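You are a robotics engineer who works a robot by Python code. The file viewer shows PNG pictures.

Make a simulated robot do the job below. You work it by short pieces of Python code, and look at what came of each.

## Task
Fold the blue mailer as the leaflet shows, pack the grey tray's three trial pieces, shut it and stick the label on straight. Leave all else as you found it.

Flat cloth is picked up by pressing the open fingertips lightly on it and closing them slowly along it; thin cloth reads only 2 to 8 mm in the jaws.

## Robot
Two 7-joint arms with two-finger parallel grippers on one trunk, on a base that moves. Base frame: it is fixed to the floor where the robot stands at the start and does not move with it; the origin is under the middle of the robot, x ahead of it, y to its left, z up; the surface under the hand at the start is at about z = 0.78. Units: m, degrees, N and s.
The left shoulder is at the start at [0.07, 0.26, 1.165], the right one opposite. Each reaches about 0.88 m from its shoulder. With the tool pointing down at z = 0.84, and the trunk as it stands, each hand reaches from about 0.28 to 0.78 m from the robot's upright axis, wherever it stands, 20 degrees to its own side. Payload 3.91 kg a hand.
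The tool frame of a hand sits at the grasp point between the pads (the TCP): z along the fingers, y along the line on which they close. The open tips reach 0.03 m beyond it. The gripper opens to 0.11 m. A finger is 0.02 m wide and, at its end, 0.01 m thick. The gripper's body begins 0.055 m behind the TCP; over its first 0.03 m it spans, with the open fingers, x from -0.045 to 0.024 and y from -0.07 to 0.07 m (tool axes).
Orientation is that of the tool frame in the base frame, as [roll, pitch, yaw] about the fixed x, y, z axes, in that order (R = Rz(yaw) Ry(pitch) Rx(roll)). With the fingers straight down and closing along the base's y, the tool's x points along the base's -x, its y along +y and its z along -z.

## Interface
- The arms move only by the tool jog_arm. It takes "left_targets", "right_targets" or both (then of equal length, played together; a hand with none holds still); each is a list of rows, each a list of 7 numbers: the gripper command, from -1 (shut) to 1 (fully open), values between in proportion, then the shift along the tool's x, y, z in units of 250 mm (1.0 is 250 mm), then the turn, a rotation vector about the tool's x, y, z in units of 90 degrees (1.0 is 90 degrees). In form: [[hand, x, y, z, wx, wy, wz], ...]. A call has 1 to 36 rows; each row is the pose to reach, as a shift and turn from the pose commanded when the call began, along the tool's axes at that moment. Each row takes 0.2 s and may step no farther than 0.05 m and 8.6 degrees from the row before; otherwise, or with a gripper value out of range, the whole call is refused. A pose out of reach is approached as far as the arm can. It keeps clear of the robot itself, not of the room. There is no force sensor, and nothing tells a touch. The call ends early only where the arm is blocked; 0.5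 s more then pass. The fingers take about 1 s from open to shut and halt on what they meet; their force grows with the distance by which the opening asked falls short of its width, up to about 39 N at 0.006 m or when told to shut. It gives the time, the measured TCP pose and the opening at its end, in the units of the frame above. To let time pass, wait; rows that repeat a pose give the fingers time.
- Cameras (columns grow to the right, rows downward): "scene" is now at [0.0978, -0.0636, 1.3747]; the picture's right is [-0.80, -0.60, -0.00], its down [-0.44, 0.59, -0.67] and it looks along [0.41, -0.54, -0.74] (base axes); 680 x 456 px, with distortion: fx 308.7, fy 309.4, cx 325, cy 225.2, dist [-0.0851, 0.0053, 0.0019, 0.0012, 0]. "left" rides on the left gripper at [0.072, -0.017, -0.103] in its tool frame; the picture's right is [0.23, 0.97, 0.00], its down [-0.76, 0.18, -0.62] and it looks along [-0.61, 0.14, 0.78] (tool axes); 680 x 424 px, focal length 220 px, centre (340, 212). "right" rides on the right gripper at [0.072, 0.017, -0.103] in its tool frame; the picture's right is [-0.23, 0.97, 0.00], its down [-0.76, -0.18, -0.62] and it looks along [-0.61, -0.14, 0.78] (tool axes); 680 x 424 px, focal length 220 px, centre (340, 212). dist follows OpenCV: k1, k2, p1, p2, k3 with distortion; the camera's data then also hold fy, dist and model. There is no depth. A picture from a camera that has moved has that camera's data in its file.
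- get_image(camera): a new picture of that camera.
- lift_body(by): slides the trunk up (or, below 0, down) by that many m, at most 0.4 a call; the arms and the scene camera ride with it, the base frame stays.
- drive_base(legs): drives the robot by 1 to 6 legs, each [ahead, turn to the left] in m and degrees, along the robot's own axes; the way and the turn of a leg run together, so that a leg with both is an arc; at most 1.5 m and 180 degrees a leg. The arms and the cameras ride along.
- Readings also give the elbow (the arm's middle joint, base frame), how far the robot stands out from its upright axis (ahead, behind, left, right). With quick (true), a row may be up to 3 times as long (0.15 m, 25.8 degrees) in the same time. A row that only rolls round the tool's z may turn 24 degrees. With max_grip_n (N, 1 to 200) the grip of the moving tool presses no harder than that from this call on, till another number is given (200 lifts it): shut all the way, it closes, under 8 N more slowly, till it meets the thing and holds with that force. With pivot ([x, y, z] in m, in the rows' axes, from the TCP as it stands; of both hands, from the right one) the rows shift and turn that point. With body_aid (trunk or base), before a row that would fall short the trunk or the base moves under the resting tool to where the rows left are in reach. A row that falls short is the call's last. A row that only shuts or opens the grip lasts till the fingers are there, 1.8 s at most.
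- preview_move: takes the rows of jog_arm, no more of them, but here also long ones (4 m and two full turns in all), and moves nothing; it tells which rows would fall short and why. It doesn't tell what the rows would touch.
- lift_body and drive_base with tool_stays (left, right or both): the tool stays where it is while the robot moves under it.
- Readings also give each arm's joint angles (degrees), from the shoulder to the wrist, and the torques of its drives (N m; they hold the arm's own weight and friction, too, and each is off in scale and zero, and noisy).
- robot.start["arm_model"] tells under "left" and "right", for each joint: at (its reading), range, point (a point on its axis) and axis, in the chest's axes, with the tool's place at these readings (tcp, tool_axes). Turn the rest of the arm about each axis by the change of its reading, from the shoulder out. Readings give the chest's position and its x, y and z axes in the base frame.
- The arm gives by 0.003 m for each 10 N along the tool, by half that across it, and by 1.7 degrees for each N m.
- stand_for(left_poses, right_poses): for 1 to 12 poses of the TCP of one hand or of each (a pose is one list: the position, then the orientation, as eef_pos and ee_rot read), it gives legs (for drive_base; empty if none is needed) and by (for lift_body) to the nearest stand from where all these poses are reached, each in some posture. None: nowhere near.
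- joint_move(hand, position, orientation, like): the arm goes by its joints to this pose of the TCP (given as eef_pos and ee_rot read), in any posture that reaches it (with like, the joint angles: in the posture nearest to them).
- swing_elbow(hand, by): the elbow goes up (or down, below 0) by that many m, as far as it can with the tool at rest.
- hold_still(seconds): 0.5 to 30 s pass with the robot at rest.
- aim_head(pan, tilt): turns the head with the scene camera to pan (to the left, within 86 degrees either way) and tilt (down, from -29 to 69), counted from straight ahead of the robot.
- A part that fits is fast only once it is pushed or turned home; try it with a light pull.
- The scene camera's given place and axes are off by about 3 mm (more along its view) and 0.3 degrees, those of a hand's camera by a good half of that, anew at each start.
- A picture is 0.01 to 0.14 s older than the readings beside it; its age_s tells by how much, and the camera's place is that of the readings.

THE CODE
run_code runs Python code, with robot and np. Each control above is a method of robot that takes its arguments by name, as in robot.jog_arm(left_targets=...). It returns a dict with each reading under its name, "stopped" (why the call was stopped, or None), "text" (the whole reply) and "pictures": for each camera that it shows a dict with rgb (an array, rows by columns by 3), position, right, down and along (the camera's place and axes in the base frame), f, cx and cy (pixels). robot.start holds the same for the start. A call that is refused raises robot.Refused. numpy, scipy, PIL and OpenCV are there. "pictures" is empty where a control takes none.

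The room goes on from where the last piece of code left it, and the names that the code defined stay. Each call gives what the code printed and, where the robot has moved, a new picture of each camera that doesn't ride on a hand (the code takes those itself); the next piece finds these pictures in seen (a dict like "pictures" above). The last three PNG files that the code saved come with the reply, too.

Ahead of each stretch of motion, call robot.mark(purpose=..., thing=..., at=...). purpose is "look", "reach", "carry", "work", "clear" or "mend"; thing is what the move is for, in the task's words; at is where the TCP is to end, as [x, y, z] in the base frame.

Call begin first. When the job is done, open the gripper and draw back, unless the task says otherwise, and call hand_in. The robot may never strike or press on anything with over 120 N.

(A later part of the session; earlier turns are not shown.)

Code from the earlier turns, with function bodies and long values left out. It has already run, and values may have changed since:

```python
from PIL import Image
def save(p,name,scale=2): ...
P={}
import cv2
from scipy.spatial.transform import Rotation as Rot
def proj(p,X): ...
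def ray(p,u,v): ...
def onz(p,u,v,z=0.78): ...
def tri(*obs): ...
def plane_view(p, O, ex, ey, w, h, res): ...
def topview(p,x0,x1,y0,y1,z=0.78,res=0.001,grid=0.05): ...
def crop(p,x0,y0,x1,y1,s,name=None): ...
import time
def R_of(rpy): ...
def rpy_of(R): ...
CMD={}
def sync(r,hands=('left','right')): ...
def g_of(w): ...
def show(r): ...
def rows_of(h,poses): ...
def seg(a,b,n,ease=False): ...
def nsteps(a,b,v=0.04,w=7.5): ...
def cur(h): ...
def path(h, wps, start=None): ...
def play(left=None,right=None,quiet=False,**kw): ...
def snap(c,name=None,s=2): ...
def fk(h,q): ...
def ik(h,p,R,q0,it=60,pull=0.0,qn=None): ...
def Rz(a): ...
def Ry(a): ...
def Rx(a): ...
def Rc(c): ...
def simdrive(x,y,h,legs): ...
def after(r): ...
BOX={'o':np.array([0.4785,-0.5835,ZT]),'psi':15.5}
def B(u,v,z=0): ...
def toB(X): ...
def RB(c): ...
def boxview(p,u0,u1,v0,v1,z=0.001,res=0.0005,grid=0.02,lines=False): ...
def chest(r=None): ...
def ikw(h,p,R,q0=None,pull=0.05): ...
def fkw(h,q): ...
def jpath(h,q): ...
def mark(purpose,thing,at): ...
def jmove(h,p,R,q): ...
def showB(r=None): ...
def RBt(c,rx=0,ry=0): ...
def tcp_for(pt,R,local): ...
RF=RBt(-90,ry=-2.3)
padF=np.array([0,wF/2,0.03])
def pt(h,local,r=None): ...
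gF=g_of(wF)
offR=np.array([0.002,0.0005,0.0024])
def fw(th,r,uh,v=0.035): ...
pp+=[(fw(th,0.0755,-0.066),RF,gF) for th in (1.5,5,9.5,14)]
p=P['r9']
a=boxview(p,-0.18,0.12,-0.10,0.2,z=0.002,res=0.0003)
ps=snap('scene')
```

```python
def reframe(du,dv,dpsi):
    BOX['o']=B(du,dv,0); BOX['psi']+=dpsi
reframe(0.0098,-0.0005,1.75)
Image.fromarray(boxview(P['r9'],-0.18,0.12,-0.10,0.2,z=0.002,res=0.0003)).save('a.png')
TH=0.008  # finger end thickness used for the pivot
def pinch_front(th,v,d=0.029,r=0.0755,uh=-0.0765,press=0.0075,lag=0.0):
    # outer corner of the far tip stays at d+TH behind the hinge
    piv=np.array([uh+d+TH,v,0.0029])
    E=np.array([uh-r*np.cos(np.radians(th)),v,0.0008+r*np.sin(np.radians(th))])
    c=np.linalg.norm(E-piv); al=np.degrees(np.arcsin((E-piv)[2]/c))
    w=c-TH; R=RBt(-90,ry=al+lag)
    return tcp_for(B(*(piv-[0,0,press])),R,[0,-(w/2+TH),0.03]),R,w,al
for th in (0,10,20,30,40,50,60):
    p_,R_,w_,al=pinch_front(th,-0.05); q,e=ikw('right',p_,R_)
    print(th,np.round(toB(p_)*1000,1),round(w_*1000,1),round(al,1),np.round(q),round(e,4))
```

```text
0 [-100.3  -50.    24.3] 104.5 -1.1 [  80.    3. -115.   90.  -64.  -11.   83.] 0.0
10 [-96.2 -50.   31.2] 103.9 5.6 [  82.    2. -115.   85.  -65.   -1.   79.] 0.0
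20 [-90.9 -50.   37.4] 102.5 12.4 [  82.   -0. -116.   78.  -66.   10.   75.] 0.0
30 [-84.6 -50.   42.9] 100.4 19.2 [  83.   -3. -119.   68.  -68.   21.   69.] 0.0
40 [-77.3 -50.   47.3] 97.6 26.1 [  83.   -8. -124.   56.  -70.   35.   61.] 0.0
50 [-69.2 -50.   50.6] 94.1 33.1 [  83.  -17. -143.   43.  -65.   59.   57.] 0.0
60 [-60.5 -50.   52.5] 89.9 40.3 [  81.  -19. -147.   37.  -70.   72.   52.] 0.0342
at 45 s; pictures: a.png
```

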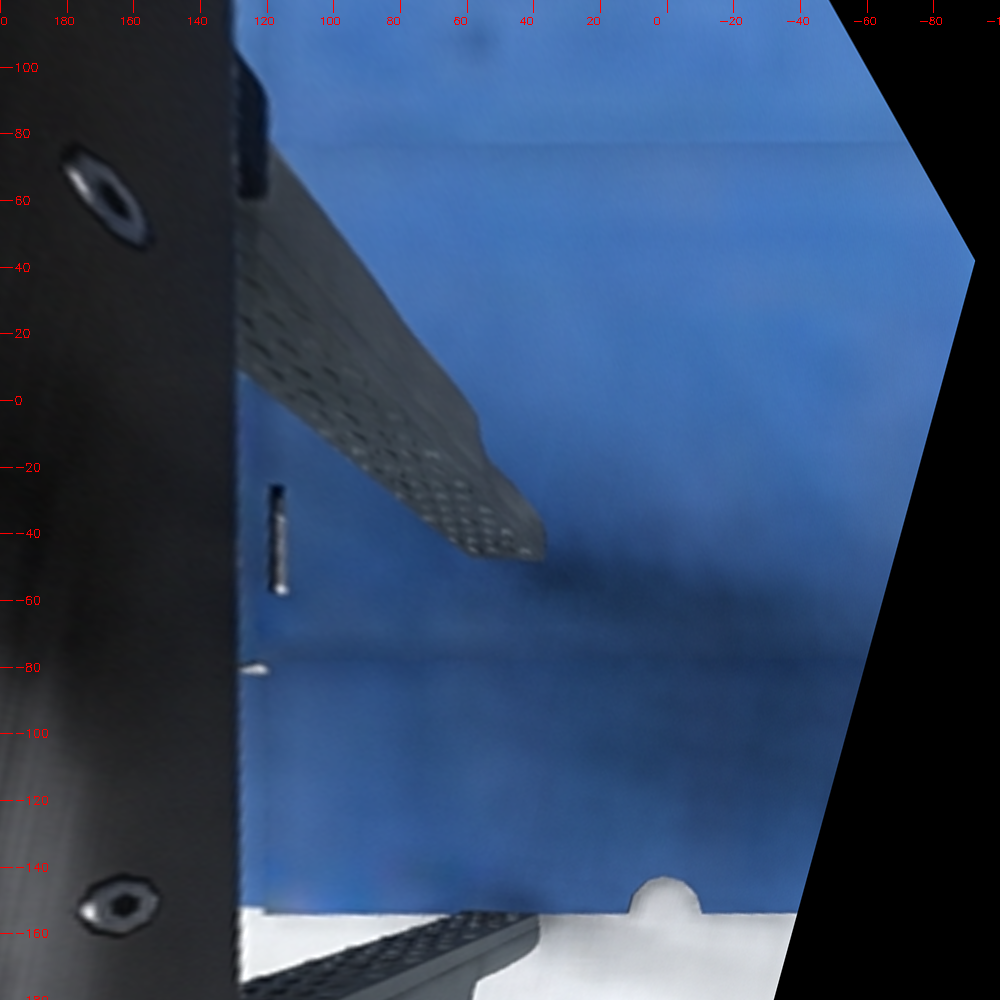

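```python
CAMT={}
for h in ('left','right'):
    p0=P[h]; Rt=R_of(robot.start[h+'_ee_rot']); Rcam=np.array([p0['right'],p0['down'],p0['along']]).T
    CAMT[h]=(Rt.T@(p0['position']-np.array(robot.start[h+'_eef_pos'])),Rt.T@Rcam)
    print(h,CAMT[h][0])
def pose_from(h,p):
    Rcam=np.array([p['right'],p['down'],p['along']]).T
    U,_,Vt=np.linalg.svd(Rcam@CAMT[h][1].T); Rt=U@Vt
    return p['position']-Rt@CAMT[h][0],Rt
def live(h,local=None,name=None):
    p=snap(h,name); P['last_'+h]=p; x,R=pose_from(h,p)
    e=Rz(-BOX['psi'])@(x-CMD[h][0]); ea=Rz(-BOX['psi'])@np.degrees(Rot.from_matrix(R@CMD[h][1].T).as_rotvec())
    print('  live',h,'tcp',np.round(toB(x)*1000,1),'err',np.round(e*1000,1),np.round(ea,1),'' if local is None else ('pt',np.round(toB(x+R@np.asarray(local))*1000,1)))
    return x,R
x,R=live('right',padF); live('left')
CMD['right']=(x,CMD['right'][1])
w0=0.107; R0=RBt(-90,ry=0.0); padN=np.array([0,w0/2,0.03])
mark("mend","front wall of the blue mailer",tcp_for(B(-0.154,-0.05,0.0),R0,padN))
pp=path('right',[(tcp_for(B(-0.1555,-0.03,0.016),R0,padN),R0,g_of(w0),0.025),(tcp_for(B(-0.1545,-0.05,0.008),R0,padN),R0,None,0.012),(tcp_for(B(-0.1545,-0.05,-0.0045),R0,padN),R0,None,0.005)])
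r=play(right=pp); time.sleep(0.5); live('right',padN,'r10')
crop(P['r10'],340,80,500,240,6,'a.png')
```

```text
left [ 0.0711 -0.0151 -0.105 ]
right [ 0.07267739  0.0174     -0.10157331]
  live right tcp [-105.1   38.9   50.8] err [1.1 0.6 2.3] [-0.1  0.1 -0.1] ('pt', array([-148.9,   40.2,   19.1]))
  live left tcp [ -2.5 256.   30.5] err [0.5 0.3 4.5] [-0.1 -0.1  0.8] 
t 46.5 stopped None
  left [0.4126, -0.3393, 0.8131] [179.9, -0.2, 106.1] w 0.1097 err mm [ 3.2 -1.3  7.1] deg [ 0.2 -0.   0.6]
     q [80.5, 31.2, -110.8, 85.3, -63.8, -6.0, 56.9] tq [17.54, -1.02, 3.13, 1.36, -0.11, 1.1, -0.08] elb [0.2477, -0.2095, 1.1831]
  right [0.4045, -0.6614, 0.8117] [-178.5, 0.0, -73.2] w 0.106 err mm [-1.9 -2.3  6.2] deg [ 0.4 -1.4 -0.4]
     q [83.7, 1.8, -119.5, 92.7, -60.5, -8.8, 87.1] tq [15.7, -2.07, 4.05, -0.38, 1.11, -0.29, -0.3] elb [0.4482, -0.8591, 1.1975]
  base [-0.0446, -0.7253, 13.4] chest [-0.0456, -0.7251, 1.2505] out [0.602, 0.284, 0.511, 0.331]
  live right tcp [-103.1  -51.8   31.9] err [-2.1 -1.8  6.4] [-0.1 -1.3 -0.3] ('pt', array([-155.9,  -51.6,    0.7]))
at 46 s; pictures: scene, r10.png, a.png
```

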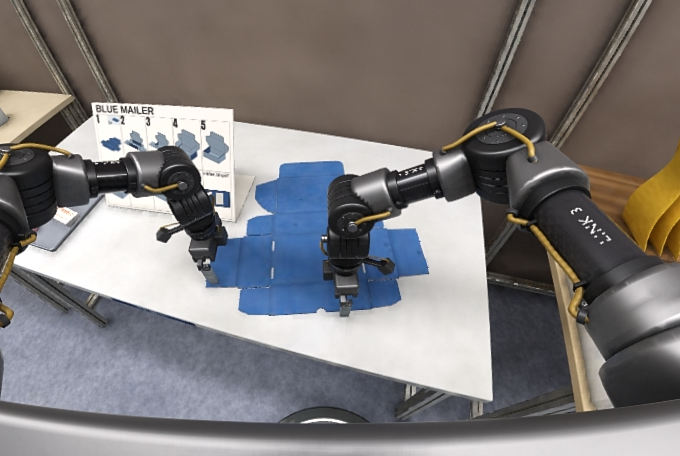

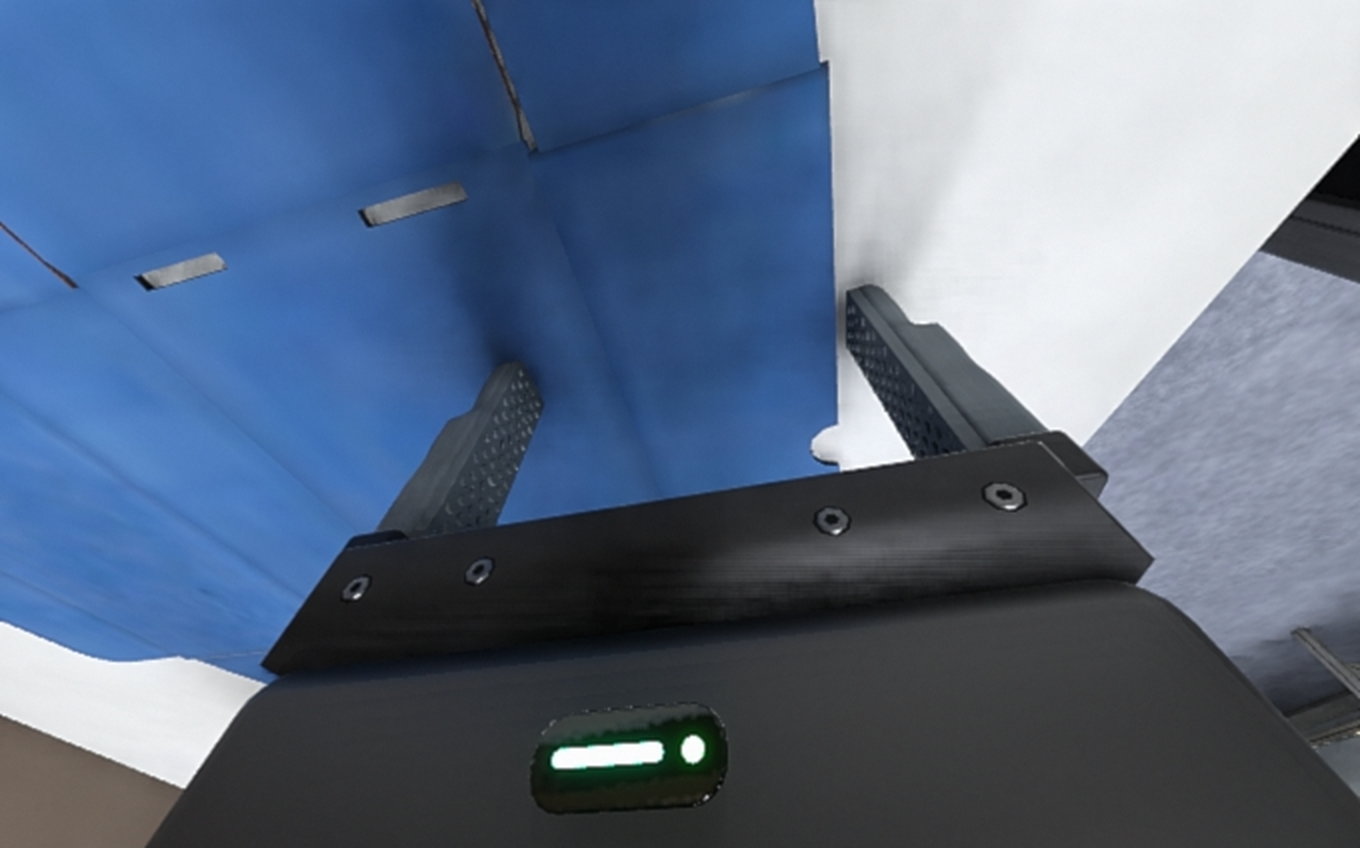

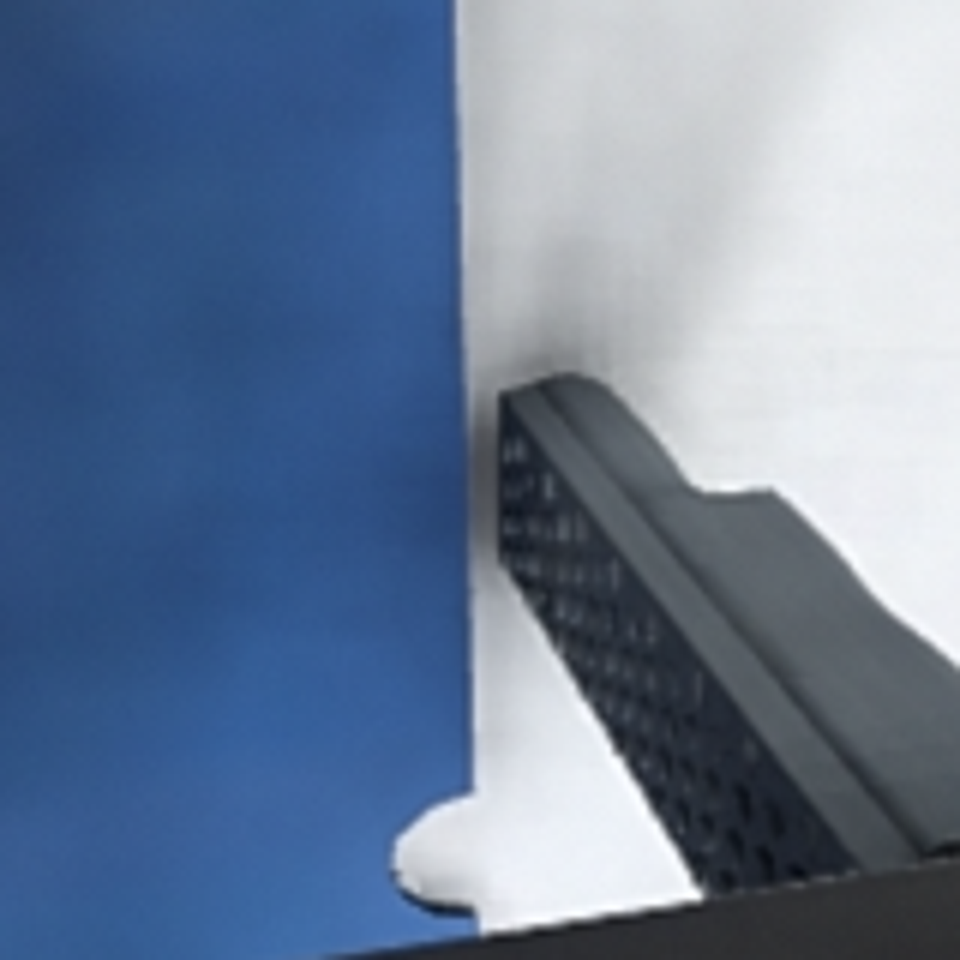

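```python
def pinch_pose(th,v=-0.05,piv_cmd=(-0.0395,-0.0055),dd=0.0346,r=0.0755,lag=2.5):
    c=np.sqrt(r*r+dd*dd+2*r*dd*np.cos(np.radians(th))); al=np.degrees(np.arctan2(r*np.sin(np.radians(th)),dd+r*np.cos(np.radians(th))))
    w=c-TH; R=RBt(-90,ry=al+(lag if th>0 else 0))
    return tcp_for(B(piv_cmd[0],v,piv_cmd[1]),R,[0,-(w/2+TH),0.03]),R,g_of(0.085)
mark("work","front wall of the blue mailer",pinch_pose(20)[0])
pp=[pinch_pose(0)]*4+[pinch_pose(t) for t in (0.5,4,9,14,20)]
r=play(right=pp,max_grip_n=14); time.sleep(0.5); w=r['right_width']; live('right',[0,w/2,0.03],'r11')
ps=snap('scene'); crop(ps,220,200,440,340,5,'a.png')
```

```text
t 48.7 stopped None
  left [0.4104, -0.3395, 0.8132] [179.9, -0.1, 106.0] w 0.1096 err mm [ 1.  -1.5  7.2] deg [ 0.1 -0.1  0.5]
     q [80.5, 31.2, -110.8, 85.3, -63.8, -5.9, 56.8] tq [19.09, -0.21, 3.63, 1.17, -0.1, 0.73, -0.07] elb [0.247, -0.2105, 1.1838]
  right [0.4195, -0.6557, 0.8264] [165.3, -0.1, -72.6] w 0.0985 err mm [-0.2 -0.8  6.8] deg [ 0.4 -1.5  0.2]
     q [84.1, -1.3, -118.5, 75.8, -65.2, 15.1, 74.2] tq [20.53, -0.5, 3.95, -3.49, 1.19, -1.72, 0.17] elb [0.4421, -0.8412, 1.1988]
  base [-0.0446, -0.7253, 13.4] chest [-0.0472, -0.7263, 1.2505] out [0.601, 0.284, 0.511, 0.327]
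  live right tcp [-88.1 -51.8  45.9] err [-1.  -1.8  6.2] [-0.2 -1.5  0.4] ('pt', array([-143.4,  -52.2,   29.3]))
at 51 s; pictures: scene, r11.png, a.png
```

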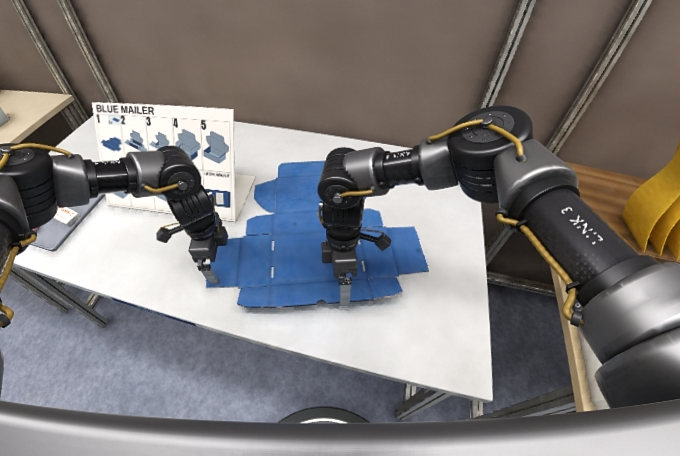

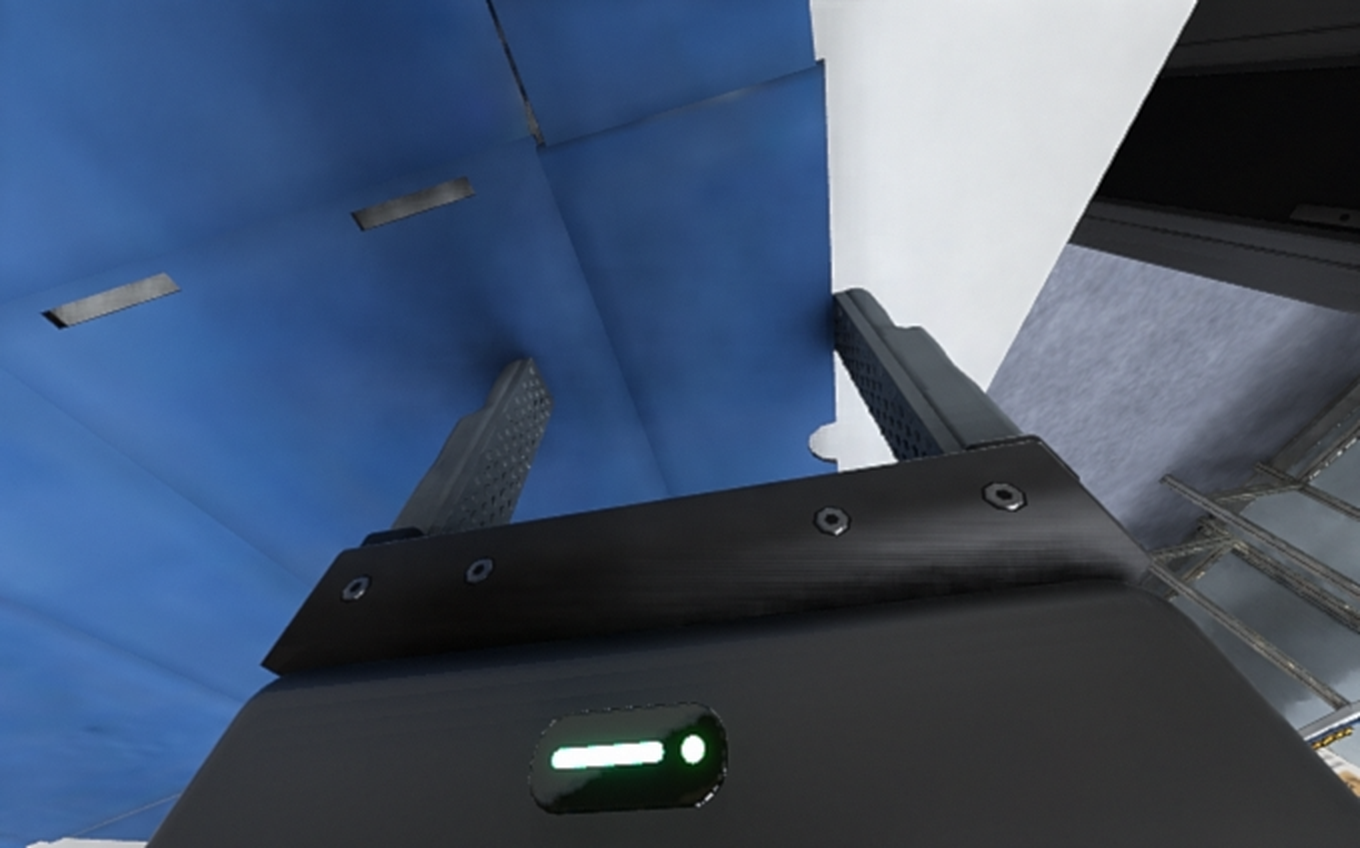

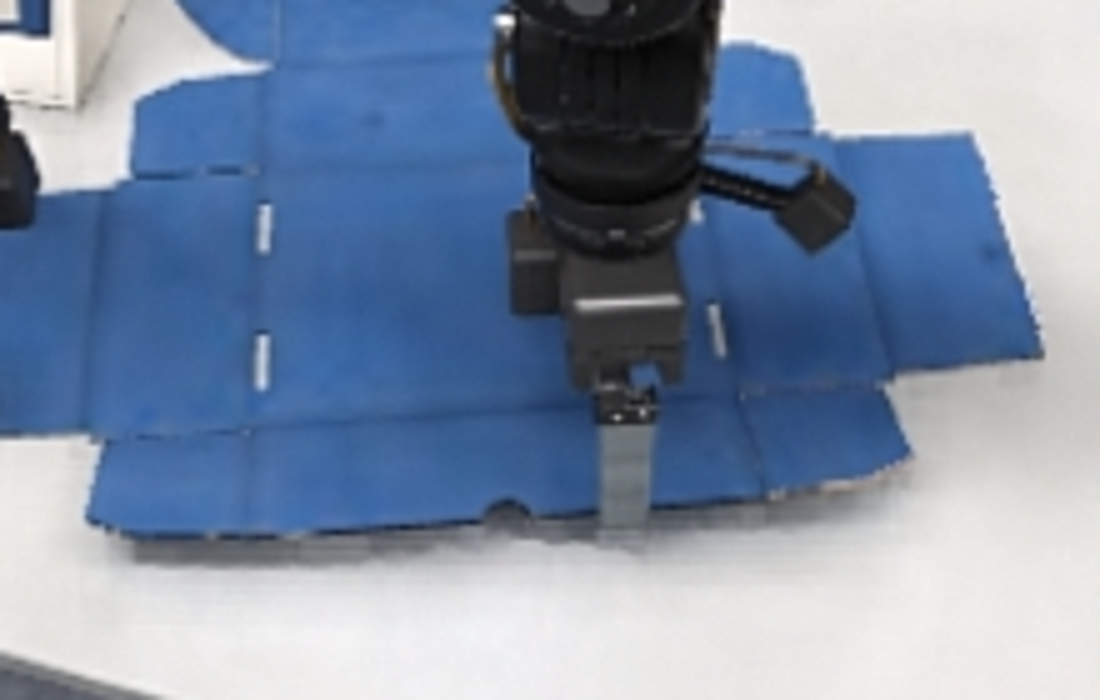

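```python
mark("work","front wall of the blue mailer",pinch_pose(46)[0])
pp=[pinch_pose(t) for t in (27,34,40,46)]
print(robot.preview_move(right_targets=rows_of('right',pp))['text'])
r=play(right=pp); w=r['right_width']; x,R=live('right',[0,w/2,0.03],'r12')
ps=snap('scene'); crop(ps,220,200,440,340,5,'a.png')
```

```text
every row is in reach
t 54.0 stopped None
  left [0.4104, -0.3395, 0.8132] [-180.0, 0.1, 106.0] w 0.1096 err mm [ 1.  -1.5  7.2] deg [-0.1 -0.   0.5]
     q [80.4, 31.3, -110.8, 85.5, -63.7, -6.1, 56.8] tq [19.32, -0.09, 3.11, 0.23, 0.02, -0.08, -0.07] elb [0.2488, -0.2116, 1.1833]
  right [0.4403, -0.6495, 0.836] [146.5, -0.2, -73.0] w 0.0838 err mm [ 2.5 -0.2  5.5] deg [ 0.1 -1.  -0.2]
     q [81.9, -18.3, -144.3, 39.4, -68.1, 61.3, 54.2] tq [19.31, -1.15, 1.05, -1.6, 0.33, -0.78, -0.22] elb [0.3898, -0.7452, 1.1759]
  base [-0.0445, -0.7252, 13.4] chest [-0.0449, -0.7255, 1.2503] out [0.657, 0.284, 0.512, 0.333]
  live right tcp [-62.3 -50.3  55.2] err [ 5.9 -0.3  4.6] [-0.3 -0.9 -0.2] ('pt', array([-113.8,  -50.2,   53.3]))
at 54 s; pictures: scene, r12.png, a.png
```

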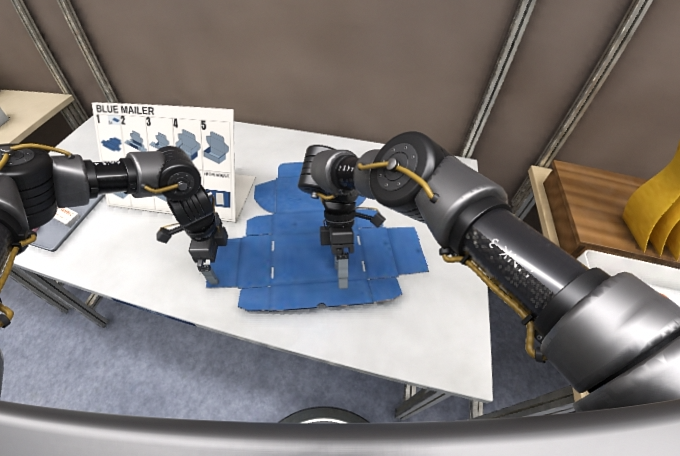

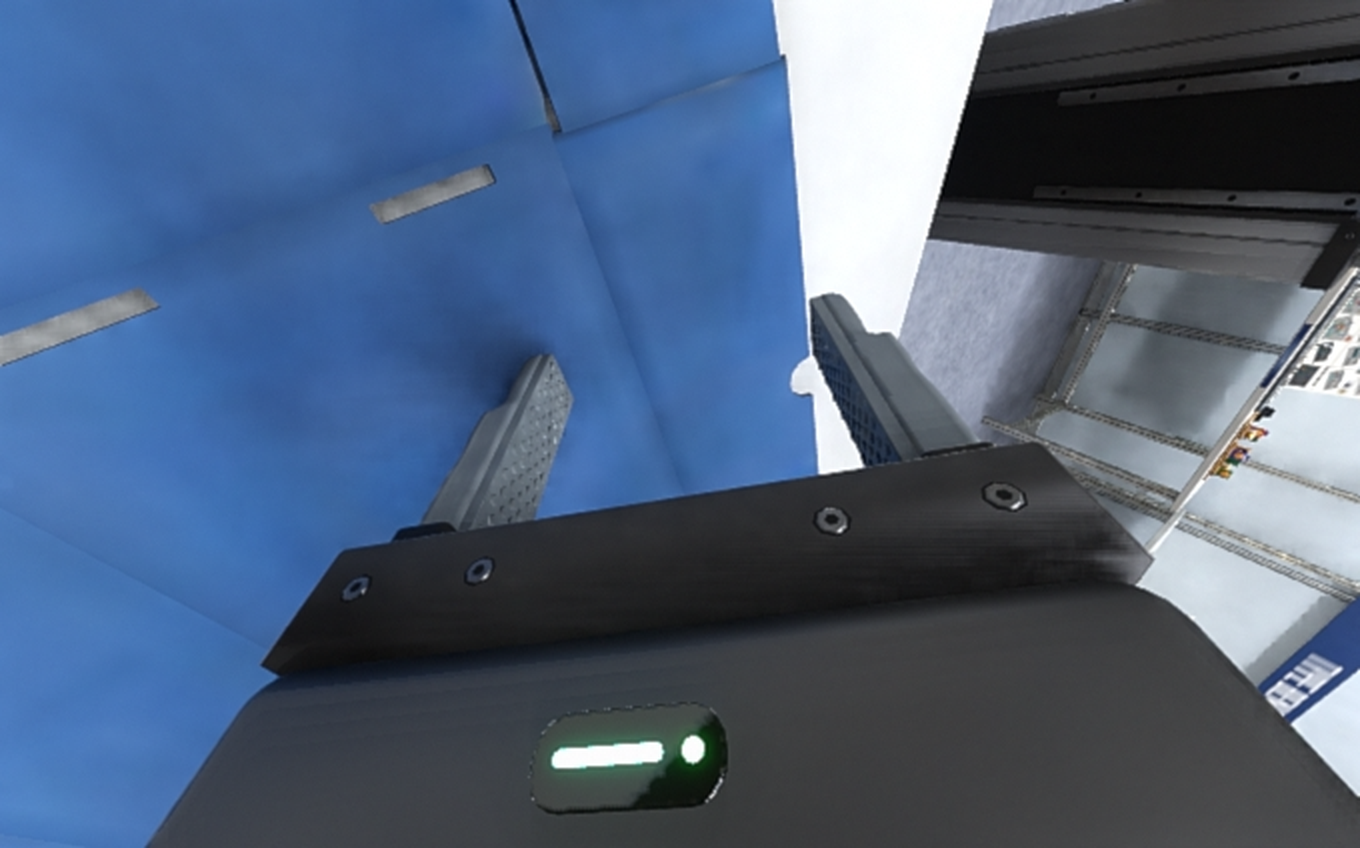

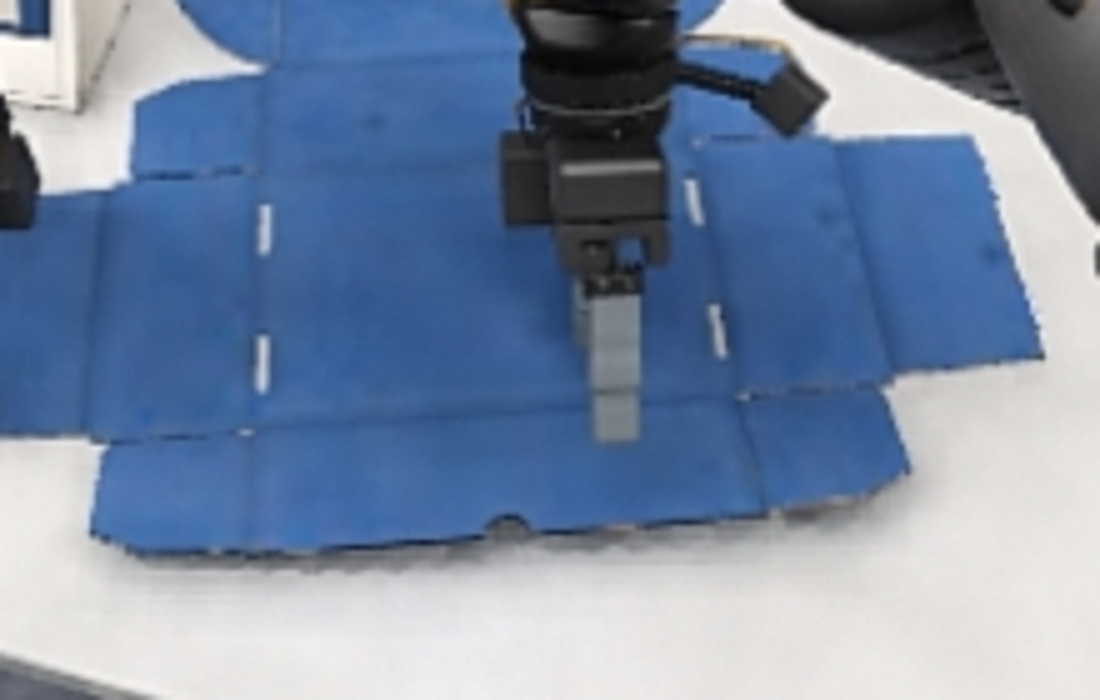

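```python
ANG=dict(F=0,K=0,eFL=0,eFR=0,eKL=0,eKR=0,lid=0,fL=0,fR=0,tuck=0,oL=0,oR=0,sL=0,sR=0)
DIM=dict(a=0.0765,b=0.120,bw=0.118,H=0.0755,Ho=0.078,sp=0.0055,Hi=0.0745,Wl=0.150,bl=0.110,z0=0.0015)
def model(A=None):
    A={**ANG,**(A or {})}; D=DIM; a,b,bw,H=D['a'],D['b'],D['bw'],D['H']; z0=D['z0']
    U,V,Z=np.eye(3); M={}
    def fold(d,n,ang):
        c,s=np.cos(np.radians(ang)),np.sin(np.radians(ang)); return d*c+n*s, n*c-d*s
    O=np.array([0,0,z0])
    M['base']=np.array([O+a*U+b*V,O+a*U-b*V,O-a*U-b*V,O-a*U+b*V])
    for sv in (1,-1):
        for su in (1,-1):
            M['slot%d%d'%(sv,su)]=np.array([O+su*uu*U+sv*vv*V for uu,vv in ((0.025,0.112),(0.057,0.112),(0.057,0.1168),(0.025,0.1168))])
    for nm,su in (('F',-1),('K',1)):
        o=O+su*a*U; d,n=fold(su*U,Z,A[nm])
        M[nm]=np.array([o+bw*V,o+bw*V+H*d,o-bw*V+H*d,o-bw*V])
        for sd,sv in (('L',1),('R',-1)):
            e,_=fold(sv*V,n,A['e'+nm+sd])
            M['e'+nm+sd]=np.array([o+sv*bw*V+s*d+t*e for s,t in ((0.004,0),(0.004,0.073),(0.058,0.073),(0.070,0.049),(0.073,0))])
        if nm=='K':
            o2=o+H*d; d2,n2=fold(d,n,A['lid']); bl=D['bl']; Wl=D['Wl']
            M['lid']=np.array([o2+bl*V,o2+bl*V+Wl*d2,o2-bl*V+Wl*d2,o2-bl*V])
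            for sd,sv in (('L',1),('R',-1)):
                e,_=fold(sv*V,n2,A['f'+sd])
                M['f'+sd]=np.array([o2+sv*bl*V+s*d2+t*e for s,t in ((0.002,0),(0.012,0.025),(0.038,0.047),(0.068,0.065),(0.122,0.065),(0.141,0))])
            o3=o2+Wl*d2; d3,_=fold(d2,n2,A['tuck'])
            M['tuck']=np.array([o3+vv*V+s*d3 for vv,s in ((0.105,0),(0.104,0.055),(0.099,0.066),(0.088,0.070),(-0.088,0.070),(-0.099,0.066),(-0.104,0.055),(-0.105,0))])
    for sd,sv in (('L',1),('R',-1)):
        o=O+sv*b*V; d,n=fold(sv*V,Z,A['o'+sd]); o1=o+D['Ho']*d
        M['o'+sd]=np.array([o+0.079*U,o1+0.079*U,o1-0.079*U,o-0.079*U])
        d2,n2=fold(d,n,A['s'+sd]/2); o2=o1+D['sp']*d2; d3,_=fold(d2,n2,A['s'+sd]/2); o3=o2+D['Hi']*d3
        M['i'+sd]=np.array([o2+0.074*U,o3+0.071*U,o3-0.071*U,o2-0.074*U])
    return M
def W(Pb): return BOX['o']+np.asarray(Pb)@Rz(BOX['psi']).T
SOFF=np.zeros(3)
def fixs(p):
    if 'dist' in p and not p.get('fixed'):
        p=dict(p); p['position']=p['position']+SOFF; p['fixed']=True
    return p
def overlay(p,name,box=None,s=2,A=None,only=None,extra=None):
    p=fixs(p); h,w=p['rgb'].shape[:2]; x0,y0,x1,y1=box or (0,0,w,h)
    im=np.array(crop(p,x0,y0,x1,y1,s)).copy()
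    M=model(A); M.update(extra or {})
    for k,poly in M.items():
        if only and k not in only: continue
        for i in range(len(poly)):
            X=W(np.linspace(poly[i],poly[(i+1)%len(poly)],12))
            ok=((X-p['position'])@p['along'])>0.02
            uv=(proj(p,X)+0.5-[x0,y0])*s-0.5
            for j in range(11):
                if ok[j] and ok[j+1] and np.abs(uv[j:j+2]).max()<1e4 and j%2==0:
                    cv2.line(im,tuple(np.round(uv[j]*16).astype(int)),tuple(np.round(uv[j+1]*16).astype(int)),(255,255,0),1,cv2.LINE_AA,4)
    Image.fromarray(im).save(name)
from scipy.optimize import least_squares
def fit(obs,free,pose=False,A0=None,apply=True):
    # obs: (pic, panel, vertex, u, v)
    o0,ps0=BOX['o'].copy(),BOX['psi']; A0={**ANG,**(A0 or {})}
    def res(x):
        A=dict(A0); A.update(zip(free,x))
        if pose: BOX['o']=o0+Rz(ps0)@np.array([x[-3]/1000,x[-2]/1000,0]); BOX['psi']=ps0+x[-1]
        M=model(A); return np.concatenate([proj(fixs(p),W(M[k][i] if not isinstance(i,str) else M[k].mean(0)))-[u,v] for p,k,i,u,v in obs])
    s=least_squares(res,[A0[f] for f in free]+([0,0,0] if pose else []),diff_step=None,x_scale=1.0)
    rr=res(s.x); print(dict(zip(list(free)+['du','dv','dpsi'],np.round(s.x,1))),'res',np.round(rr,1))
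    if apply: ANG.update(zip(free,s.x))
    else: BOX['o'],BOX['psi']=o0,ps0
p=P['r12']
fit([(p,'F',2,392,28),(p,'F',3,278.5,66),(p,'slot-1-1','c',216.5,97)],['F'],pose=True)
overlay(p,'a.png'); ps=snap('scene'); overlay(ps,'b.png',(190,140,450,340),5)
```

```text
{'F': np.float64(14.8), 'du': np.float64(3.0), 'dv': np.float64(1.6), 'dpsi': np.float64(1.0)} res [ 0.   0.1 -3.3  1.2  2.6 -1.5]
at 54 s; pictures: a.png, b.png
```

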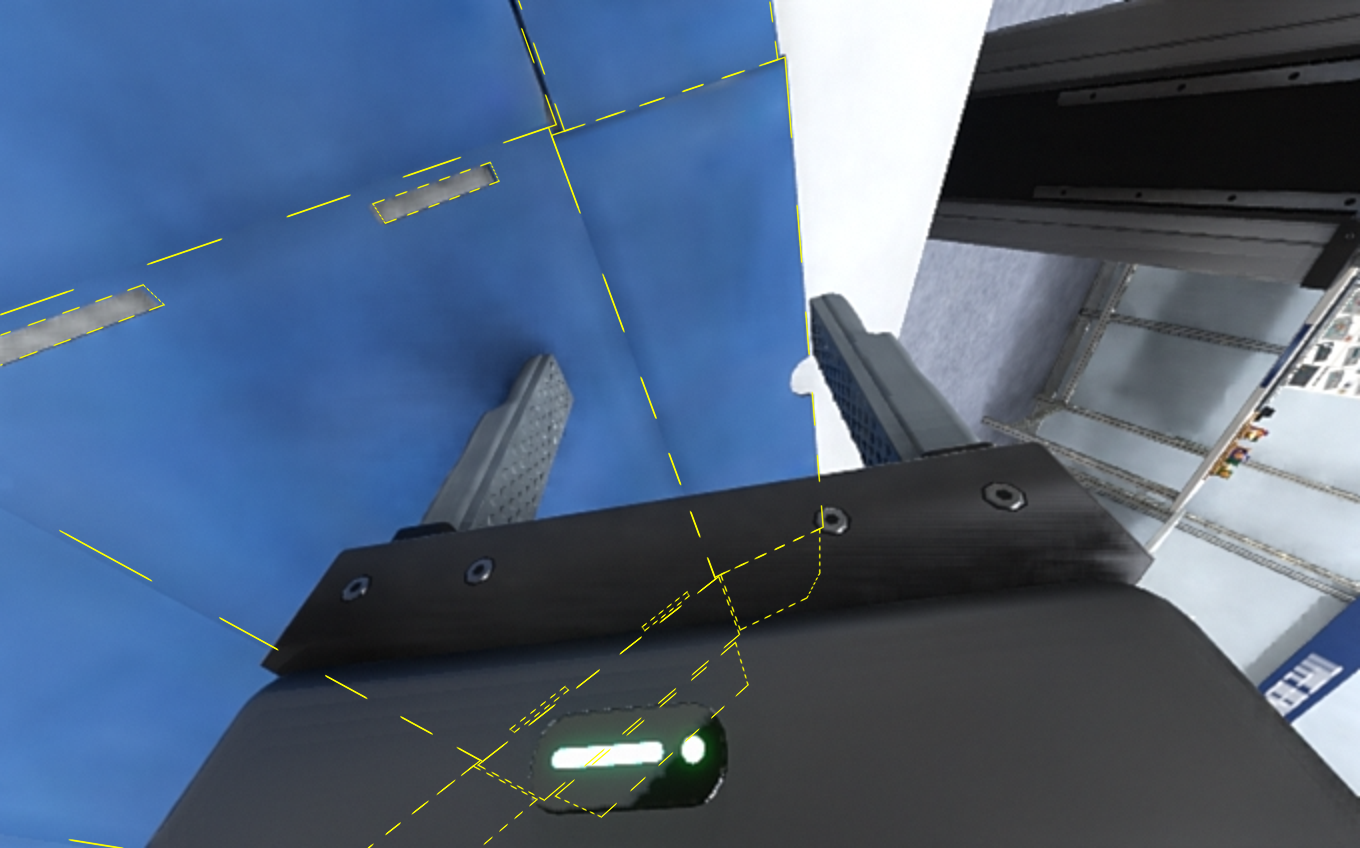

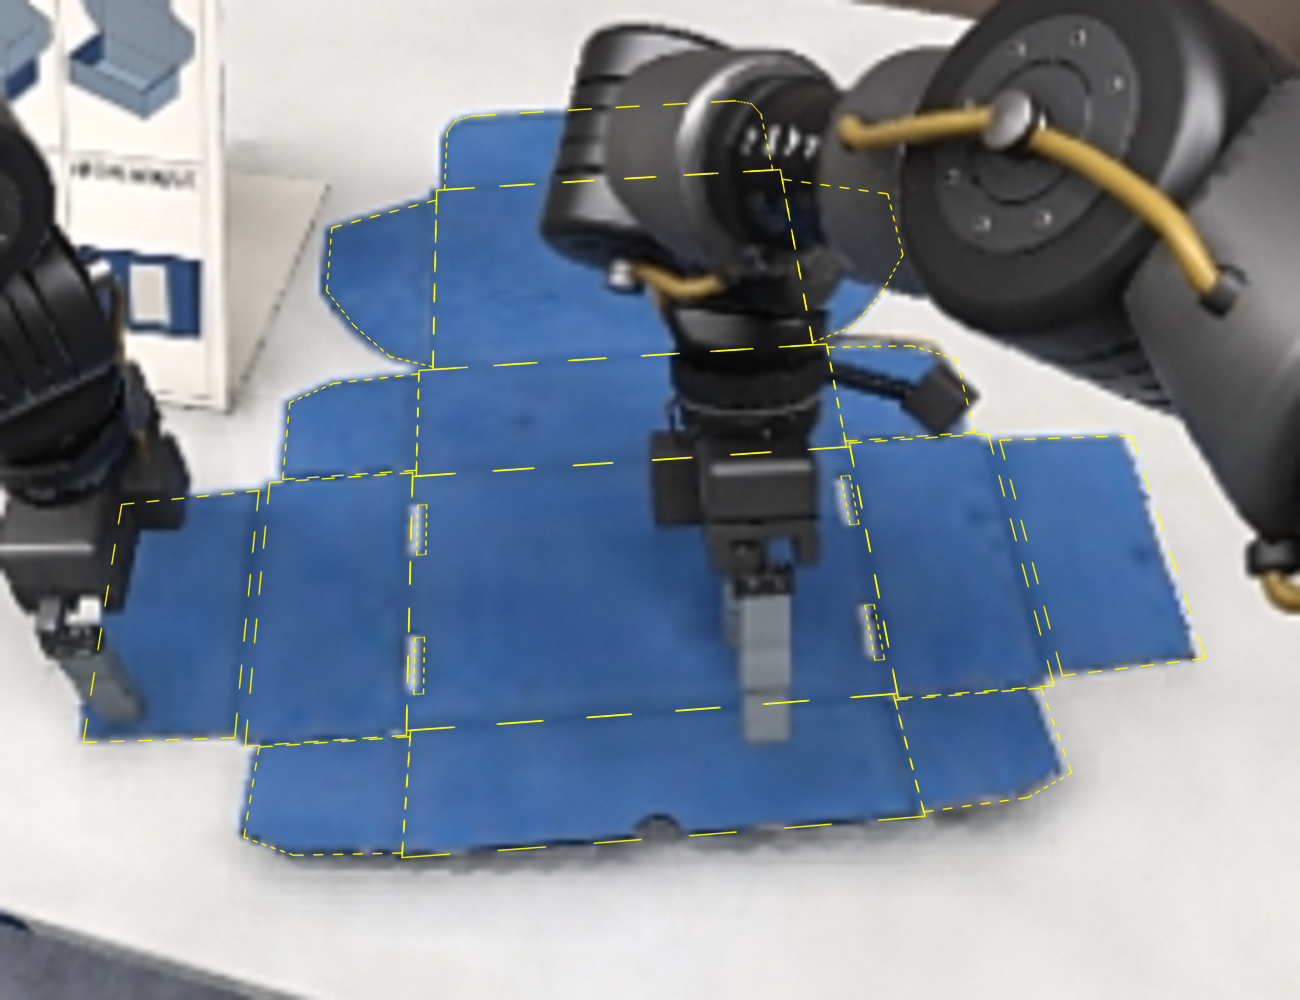

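```python
SOFF=Rz(BOX['psi'])@np.array([-0.0005,-0.0028,0])
def rigid(h,du,dv,dpsi,n):
    p,R,g=cur(h); o=BOX['o']; out=[]
    for i in range(1,n+1):
        t=i/n; t=0.5*t+0.5*(3*t*t-2*t**3)
        out.append((o+Rz(BOX['psi'])@np.array([du,dv,0])*t+Rz(dpsi*t)@(p-o),Rz(dpsi*t)@R,g))
    return out
Lp,Rp=rigid('left',-0.06,-0.028,-4.3,7),rigid('right',-0.06,-0.028,-4.3,7)
mark("work","blue mailer",Rp[-1][0])
r=play(left=Lp,right=Rp); reframe(-0.06,-0.028,-4.3); showB()
p=snap('right'); P['r13']=p; overlay(p,'a.png'); ps=snap('scene'); overlay(ps,'b.png',(200,150,480,360),4.5)
```

```text
t 55.8 stopped None
  left [0.3823, -0.3752, 0.8133] [180.0, 0.0, 101.1] w 0.1098 err mm [2.9 2.8 7.3] deg [-0.   0.  -0.1]
     q [79.6, 30.7, -110.4, 94.7, -65.2, -11.0, 60.9] tq [16.28, -2.17, 4.02, 2.35, 0.53, 1.27, 0.28] elb [0.2476, -0.2116, 1.181]
  right [0.3909, -0.6869, 0.834] [147.4, 0.5, -77.2] w 0.0847 err mm [6.4 3.6 3.5] deg [ 0.9 -1.7 -0.2]
     q [82.4, 0.3, -119.6, 71.1, -69.4, 33.3, 70.6] tq [15.5, -1.34, 1.84, 3.19, -0.59, 0.84, -0.02] elb [0.4428, -0.8506, 1.1879]
  base [-0.0446, -0.7253, 13.4] chest [-0.0439, -0.7231, 1.2527] out [0.594, 0.284, 0.506, 0.328]
  B left tcp [  1.7 256.2  33.3] tip [  1.7 256.2   3.3] errB [3.4 2.  7.3] w 0.1098
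  B right tcp [-64.9 -48.4  54. ] tip [-81.1 -47.9  28.7] errB [7.1 2.  3.5] w 0.0847
at 56 s; pictures: scene, a.png, b.png
```

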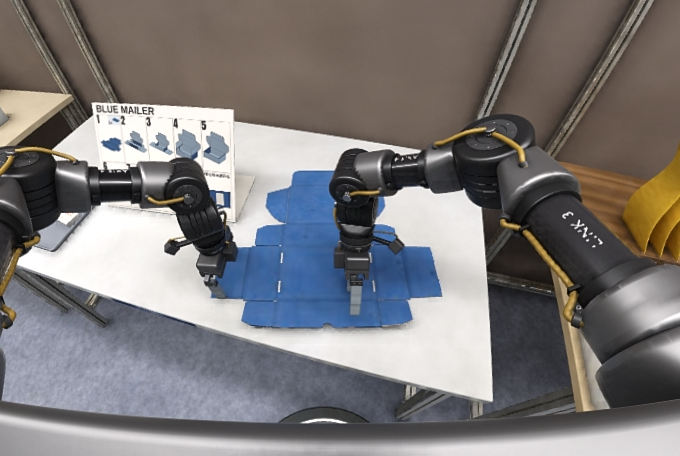

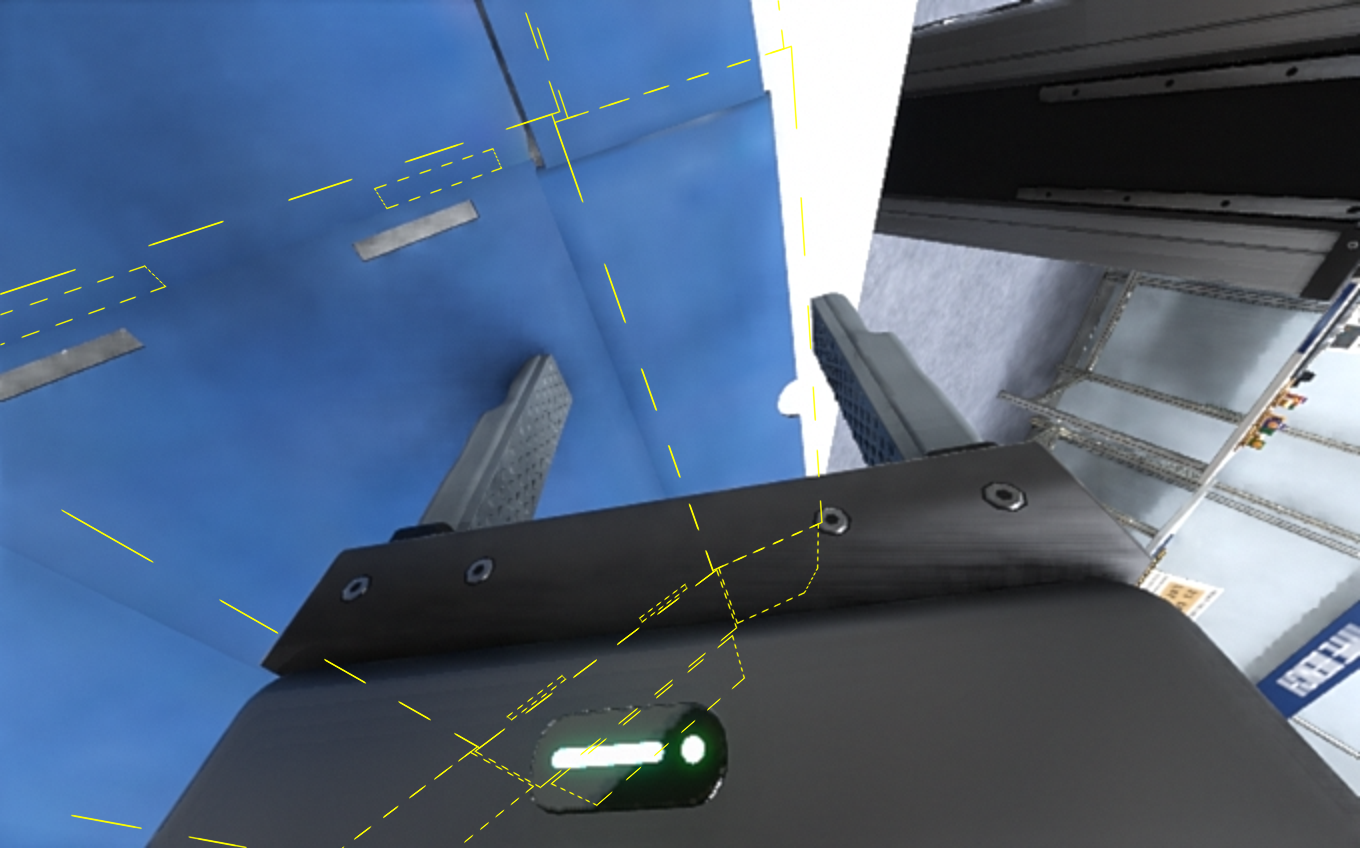

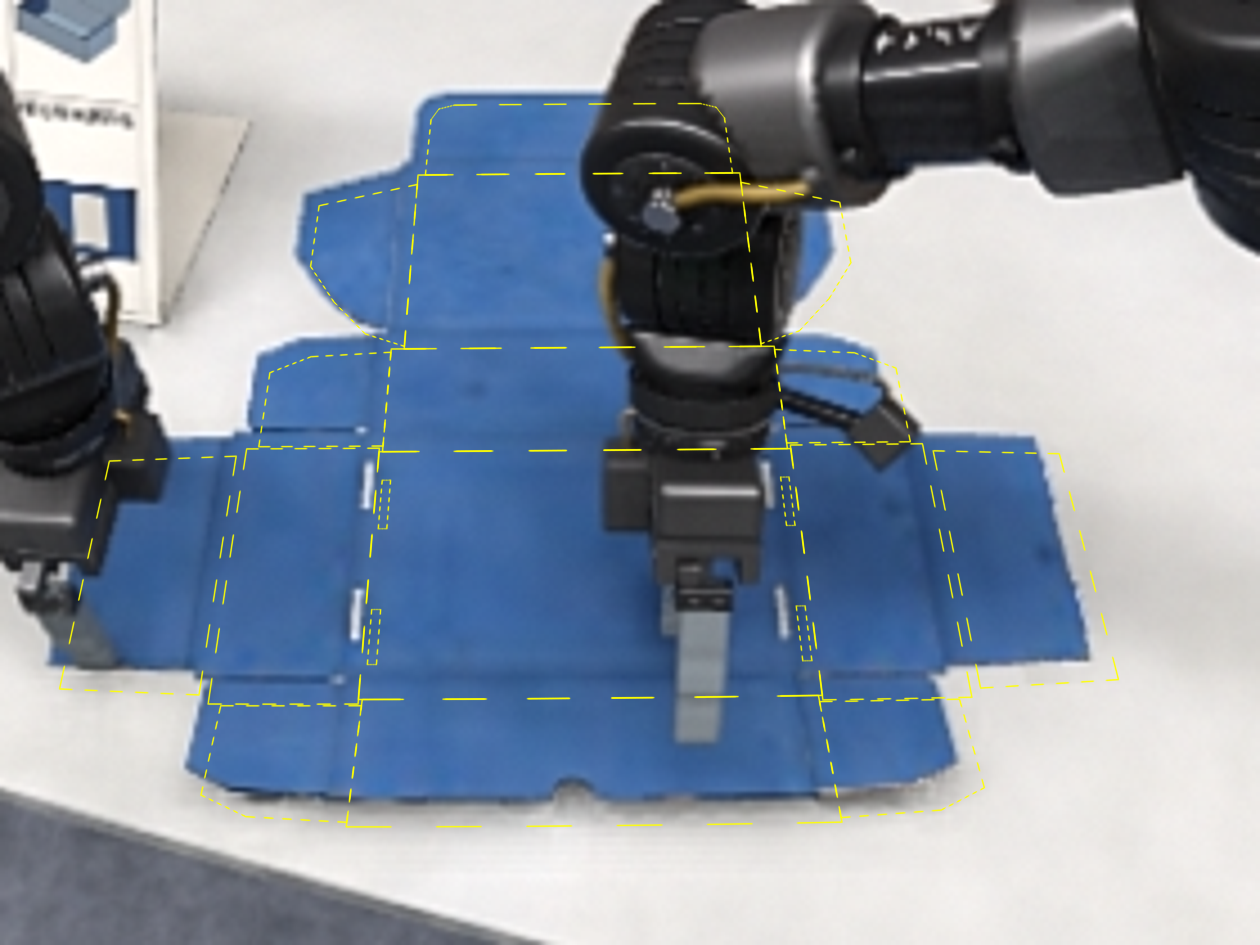

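```python
p=P['r13']
def sc(x,y,box,s): return box[0]+x/s-0.5, box[1]+y/s-0.5
bx=(200,150,480,360)
fit([(p,'F',2,384.2,45.5),(p,'slot-1-1','c',208,115),(p,'slot-11',0,61.5,164),(ps,'slot11','c',*sc(367,484,bx,4.5)),(ps,'slot1-1','c',*sc(357,614,bx,4.5)),(ps,'slot-1-1','c',*sc(783,612,bx,4.5)),(ps,'iR',1,*sc(1034,437,bx,4.5)),(ps,'iR',2,*sc(1089,658,bx,4.5))][:2]+[(ps,'slot11','c',*sc(367,484,bx,4.5)),(ps,'slot1-1','c',*sc(357,614,bx,4.5)),(ps,'slot-1-1','c',*sc(783,612,bx,4.5)),(ps,'iR',1,*sc(1034,437,bx,4.5)),(ps,'iR',2,*sc(1089,658,bx,4.5))],['F'],pose=True)
print(BOX)
overlay(p,'a.png'); pl=snap('left'); overlay(pl,'b.png'); live('left'); live('right')
```

```text
{'F': np.float64(18.0), 'du': np.float64(11.8), 'dv': np.float64(9.7), 'dpsi': np.float64(0.3)} res [ 0.   0.5 -0.1  0.1  0.3  0.8  0.2  0.8  0.2  0.   0.8 -0.5  1.4 -0.3]
{'o': array([ 0.45140672, -0.6120319 ,  0.78      ]), 'psi': np.float64(14.238289649048385)}
  live left tcp [-10.6 248.2  30.9] err [1.6 3.7 4.9] [ 0.1 -0.1 -0.2] 
  live right tcp [-77.1 -58.1  56.4] err [7.1 1.5 5.8] [ 0.4 -1.8  0.1]
at 56 s; pictures: a.png, b.png
```

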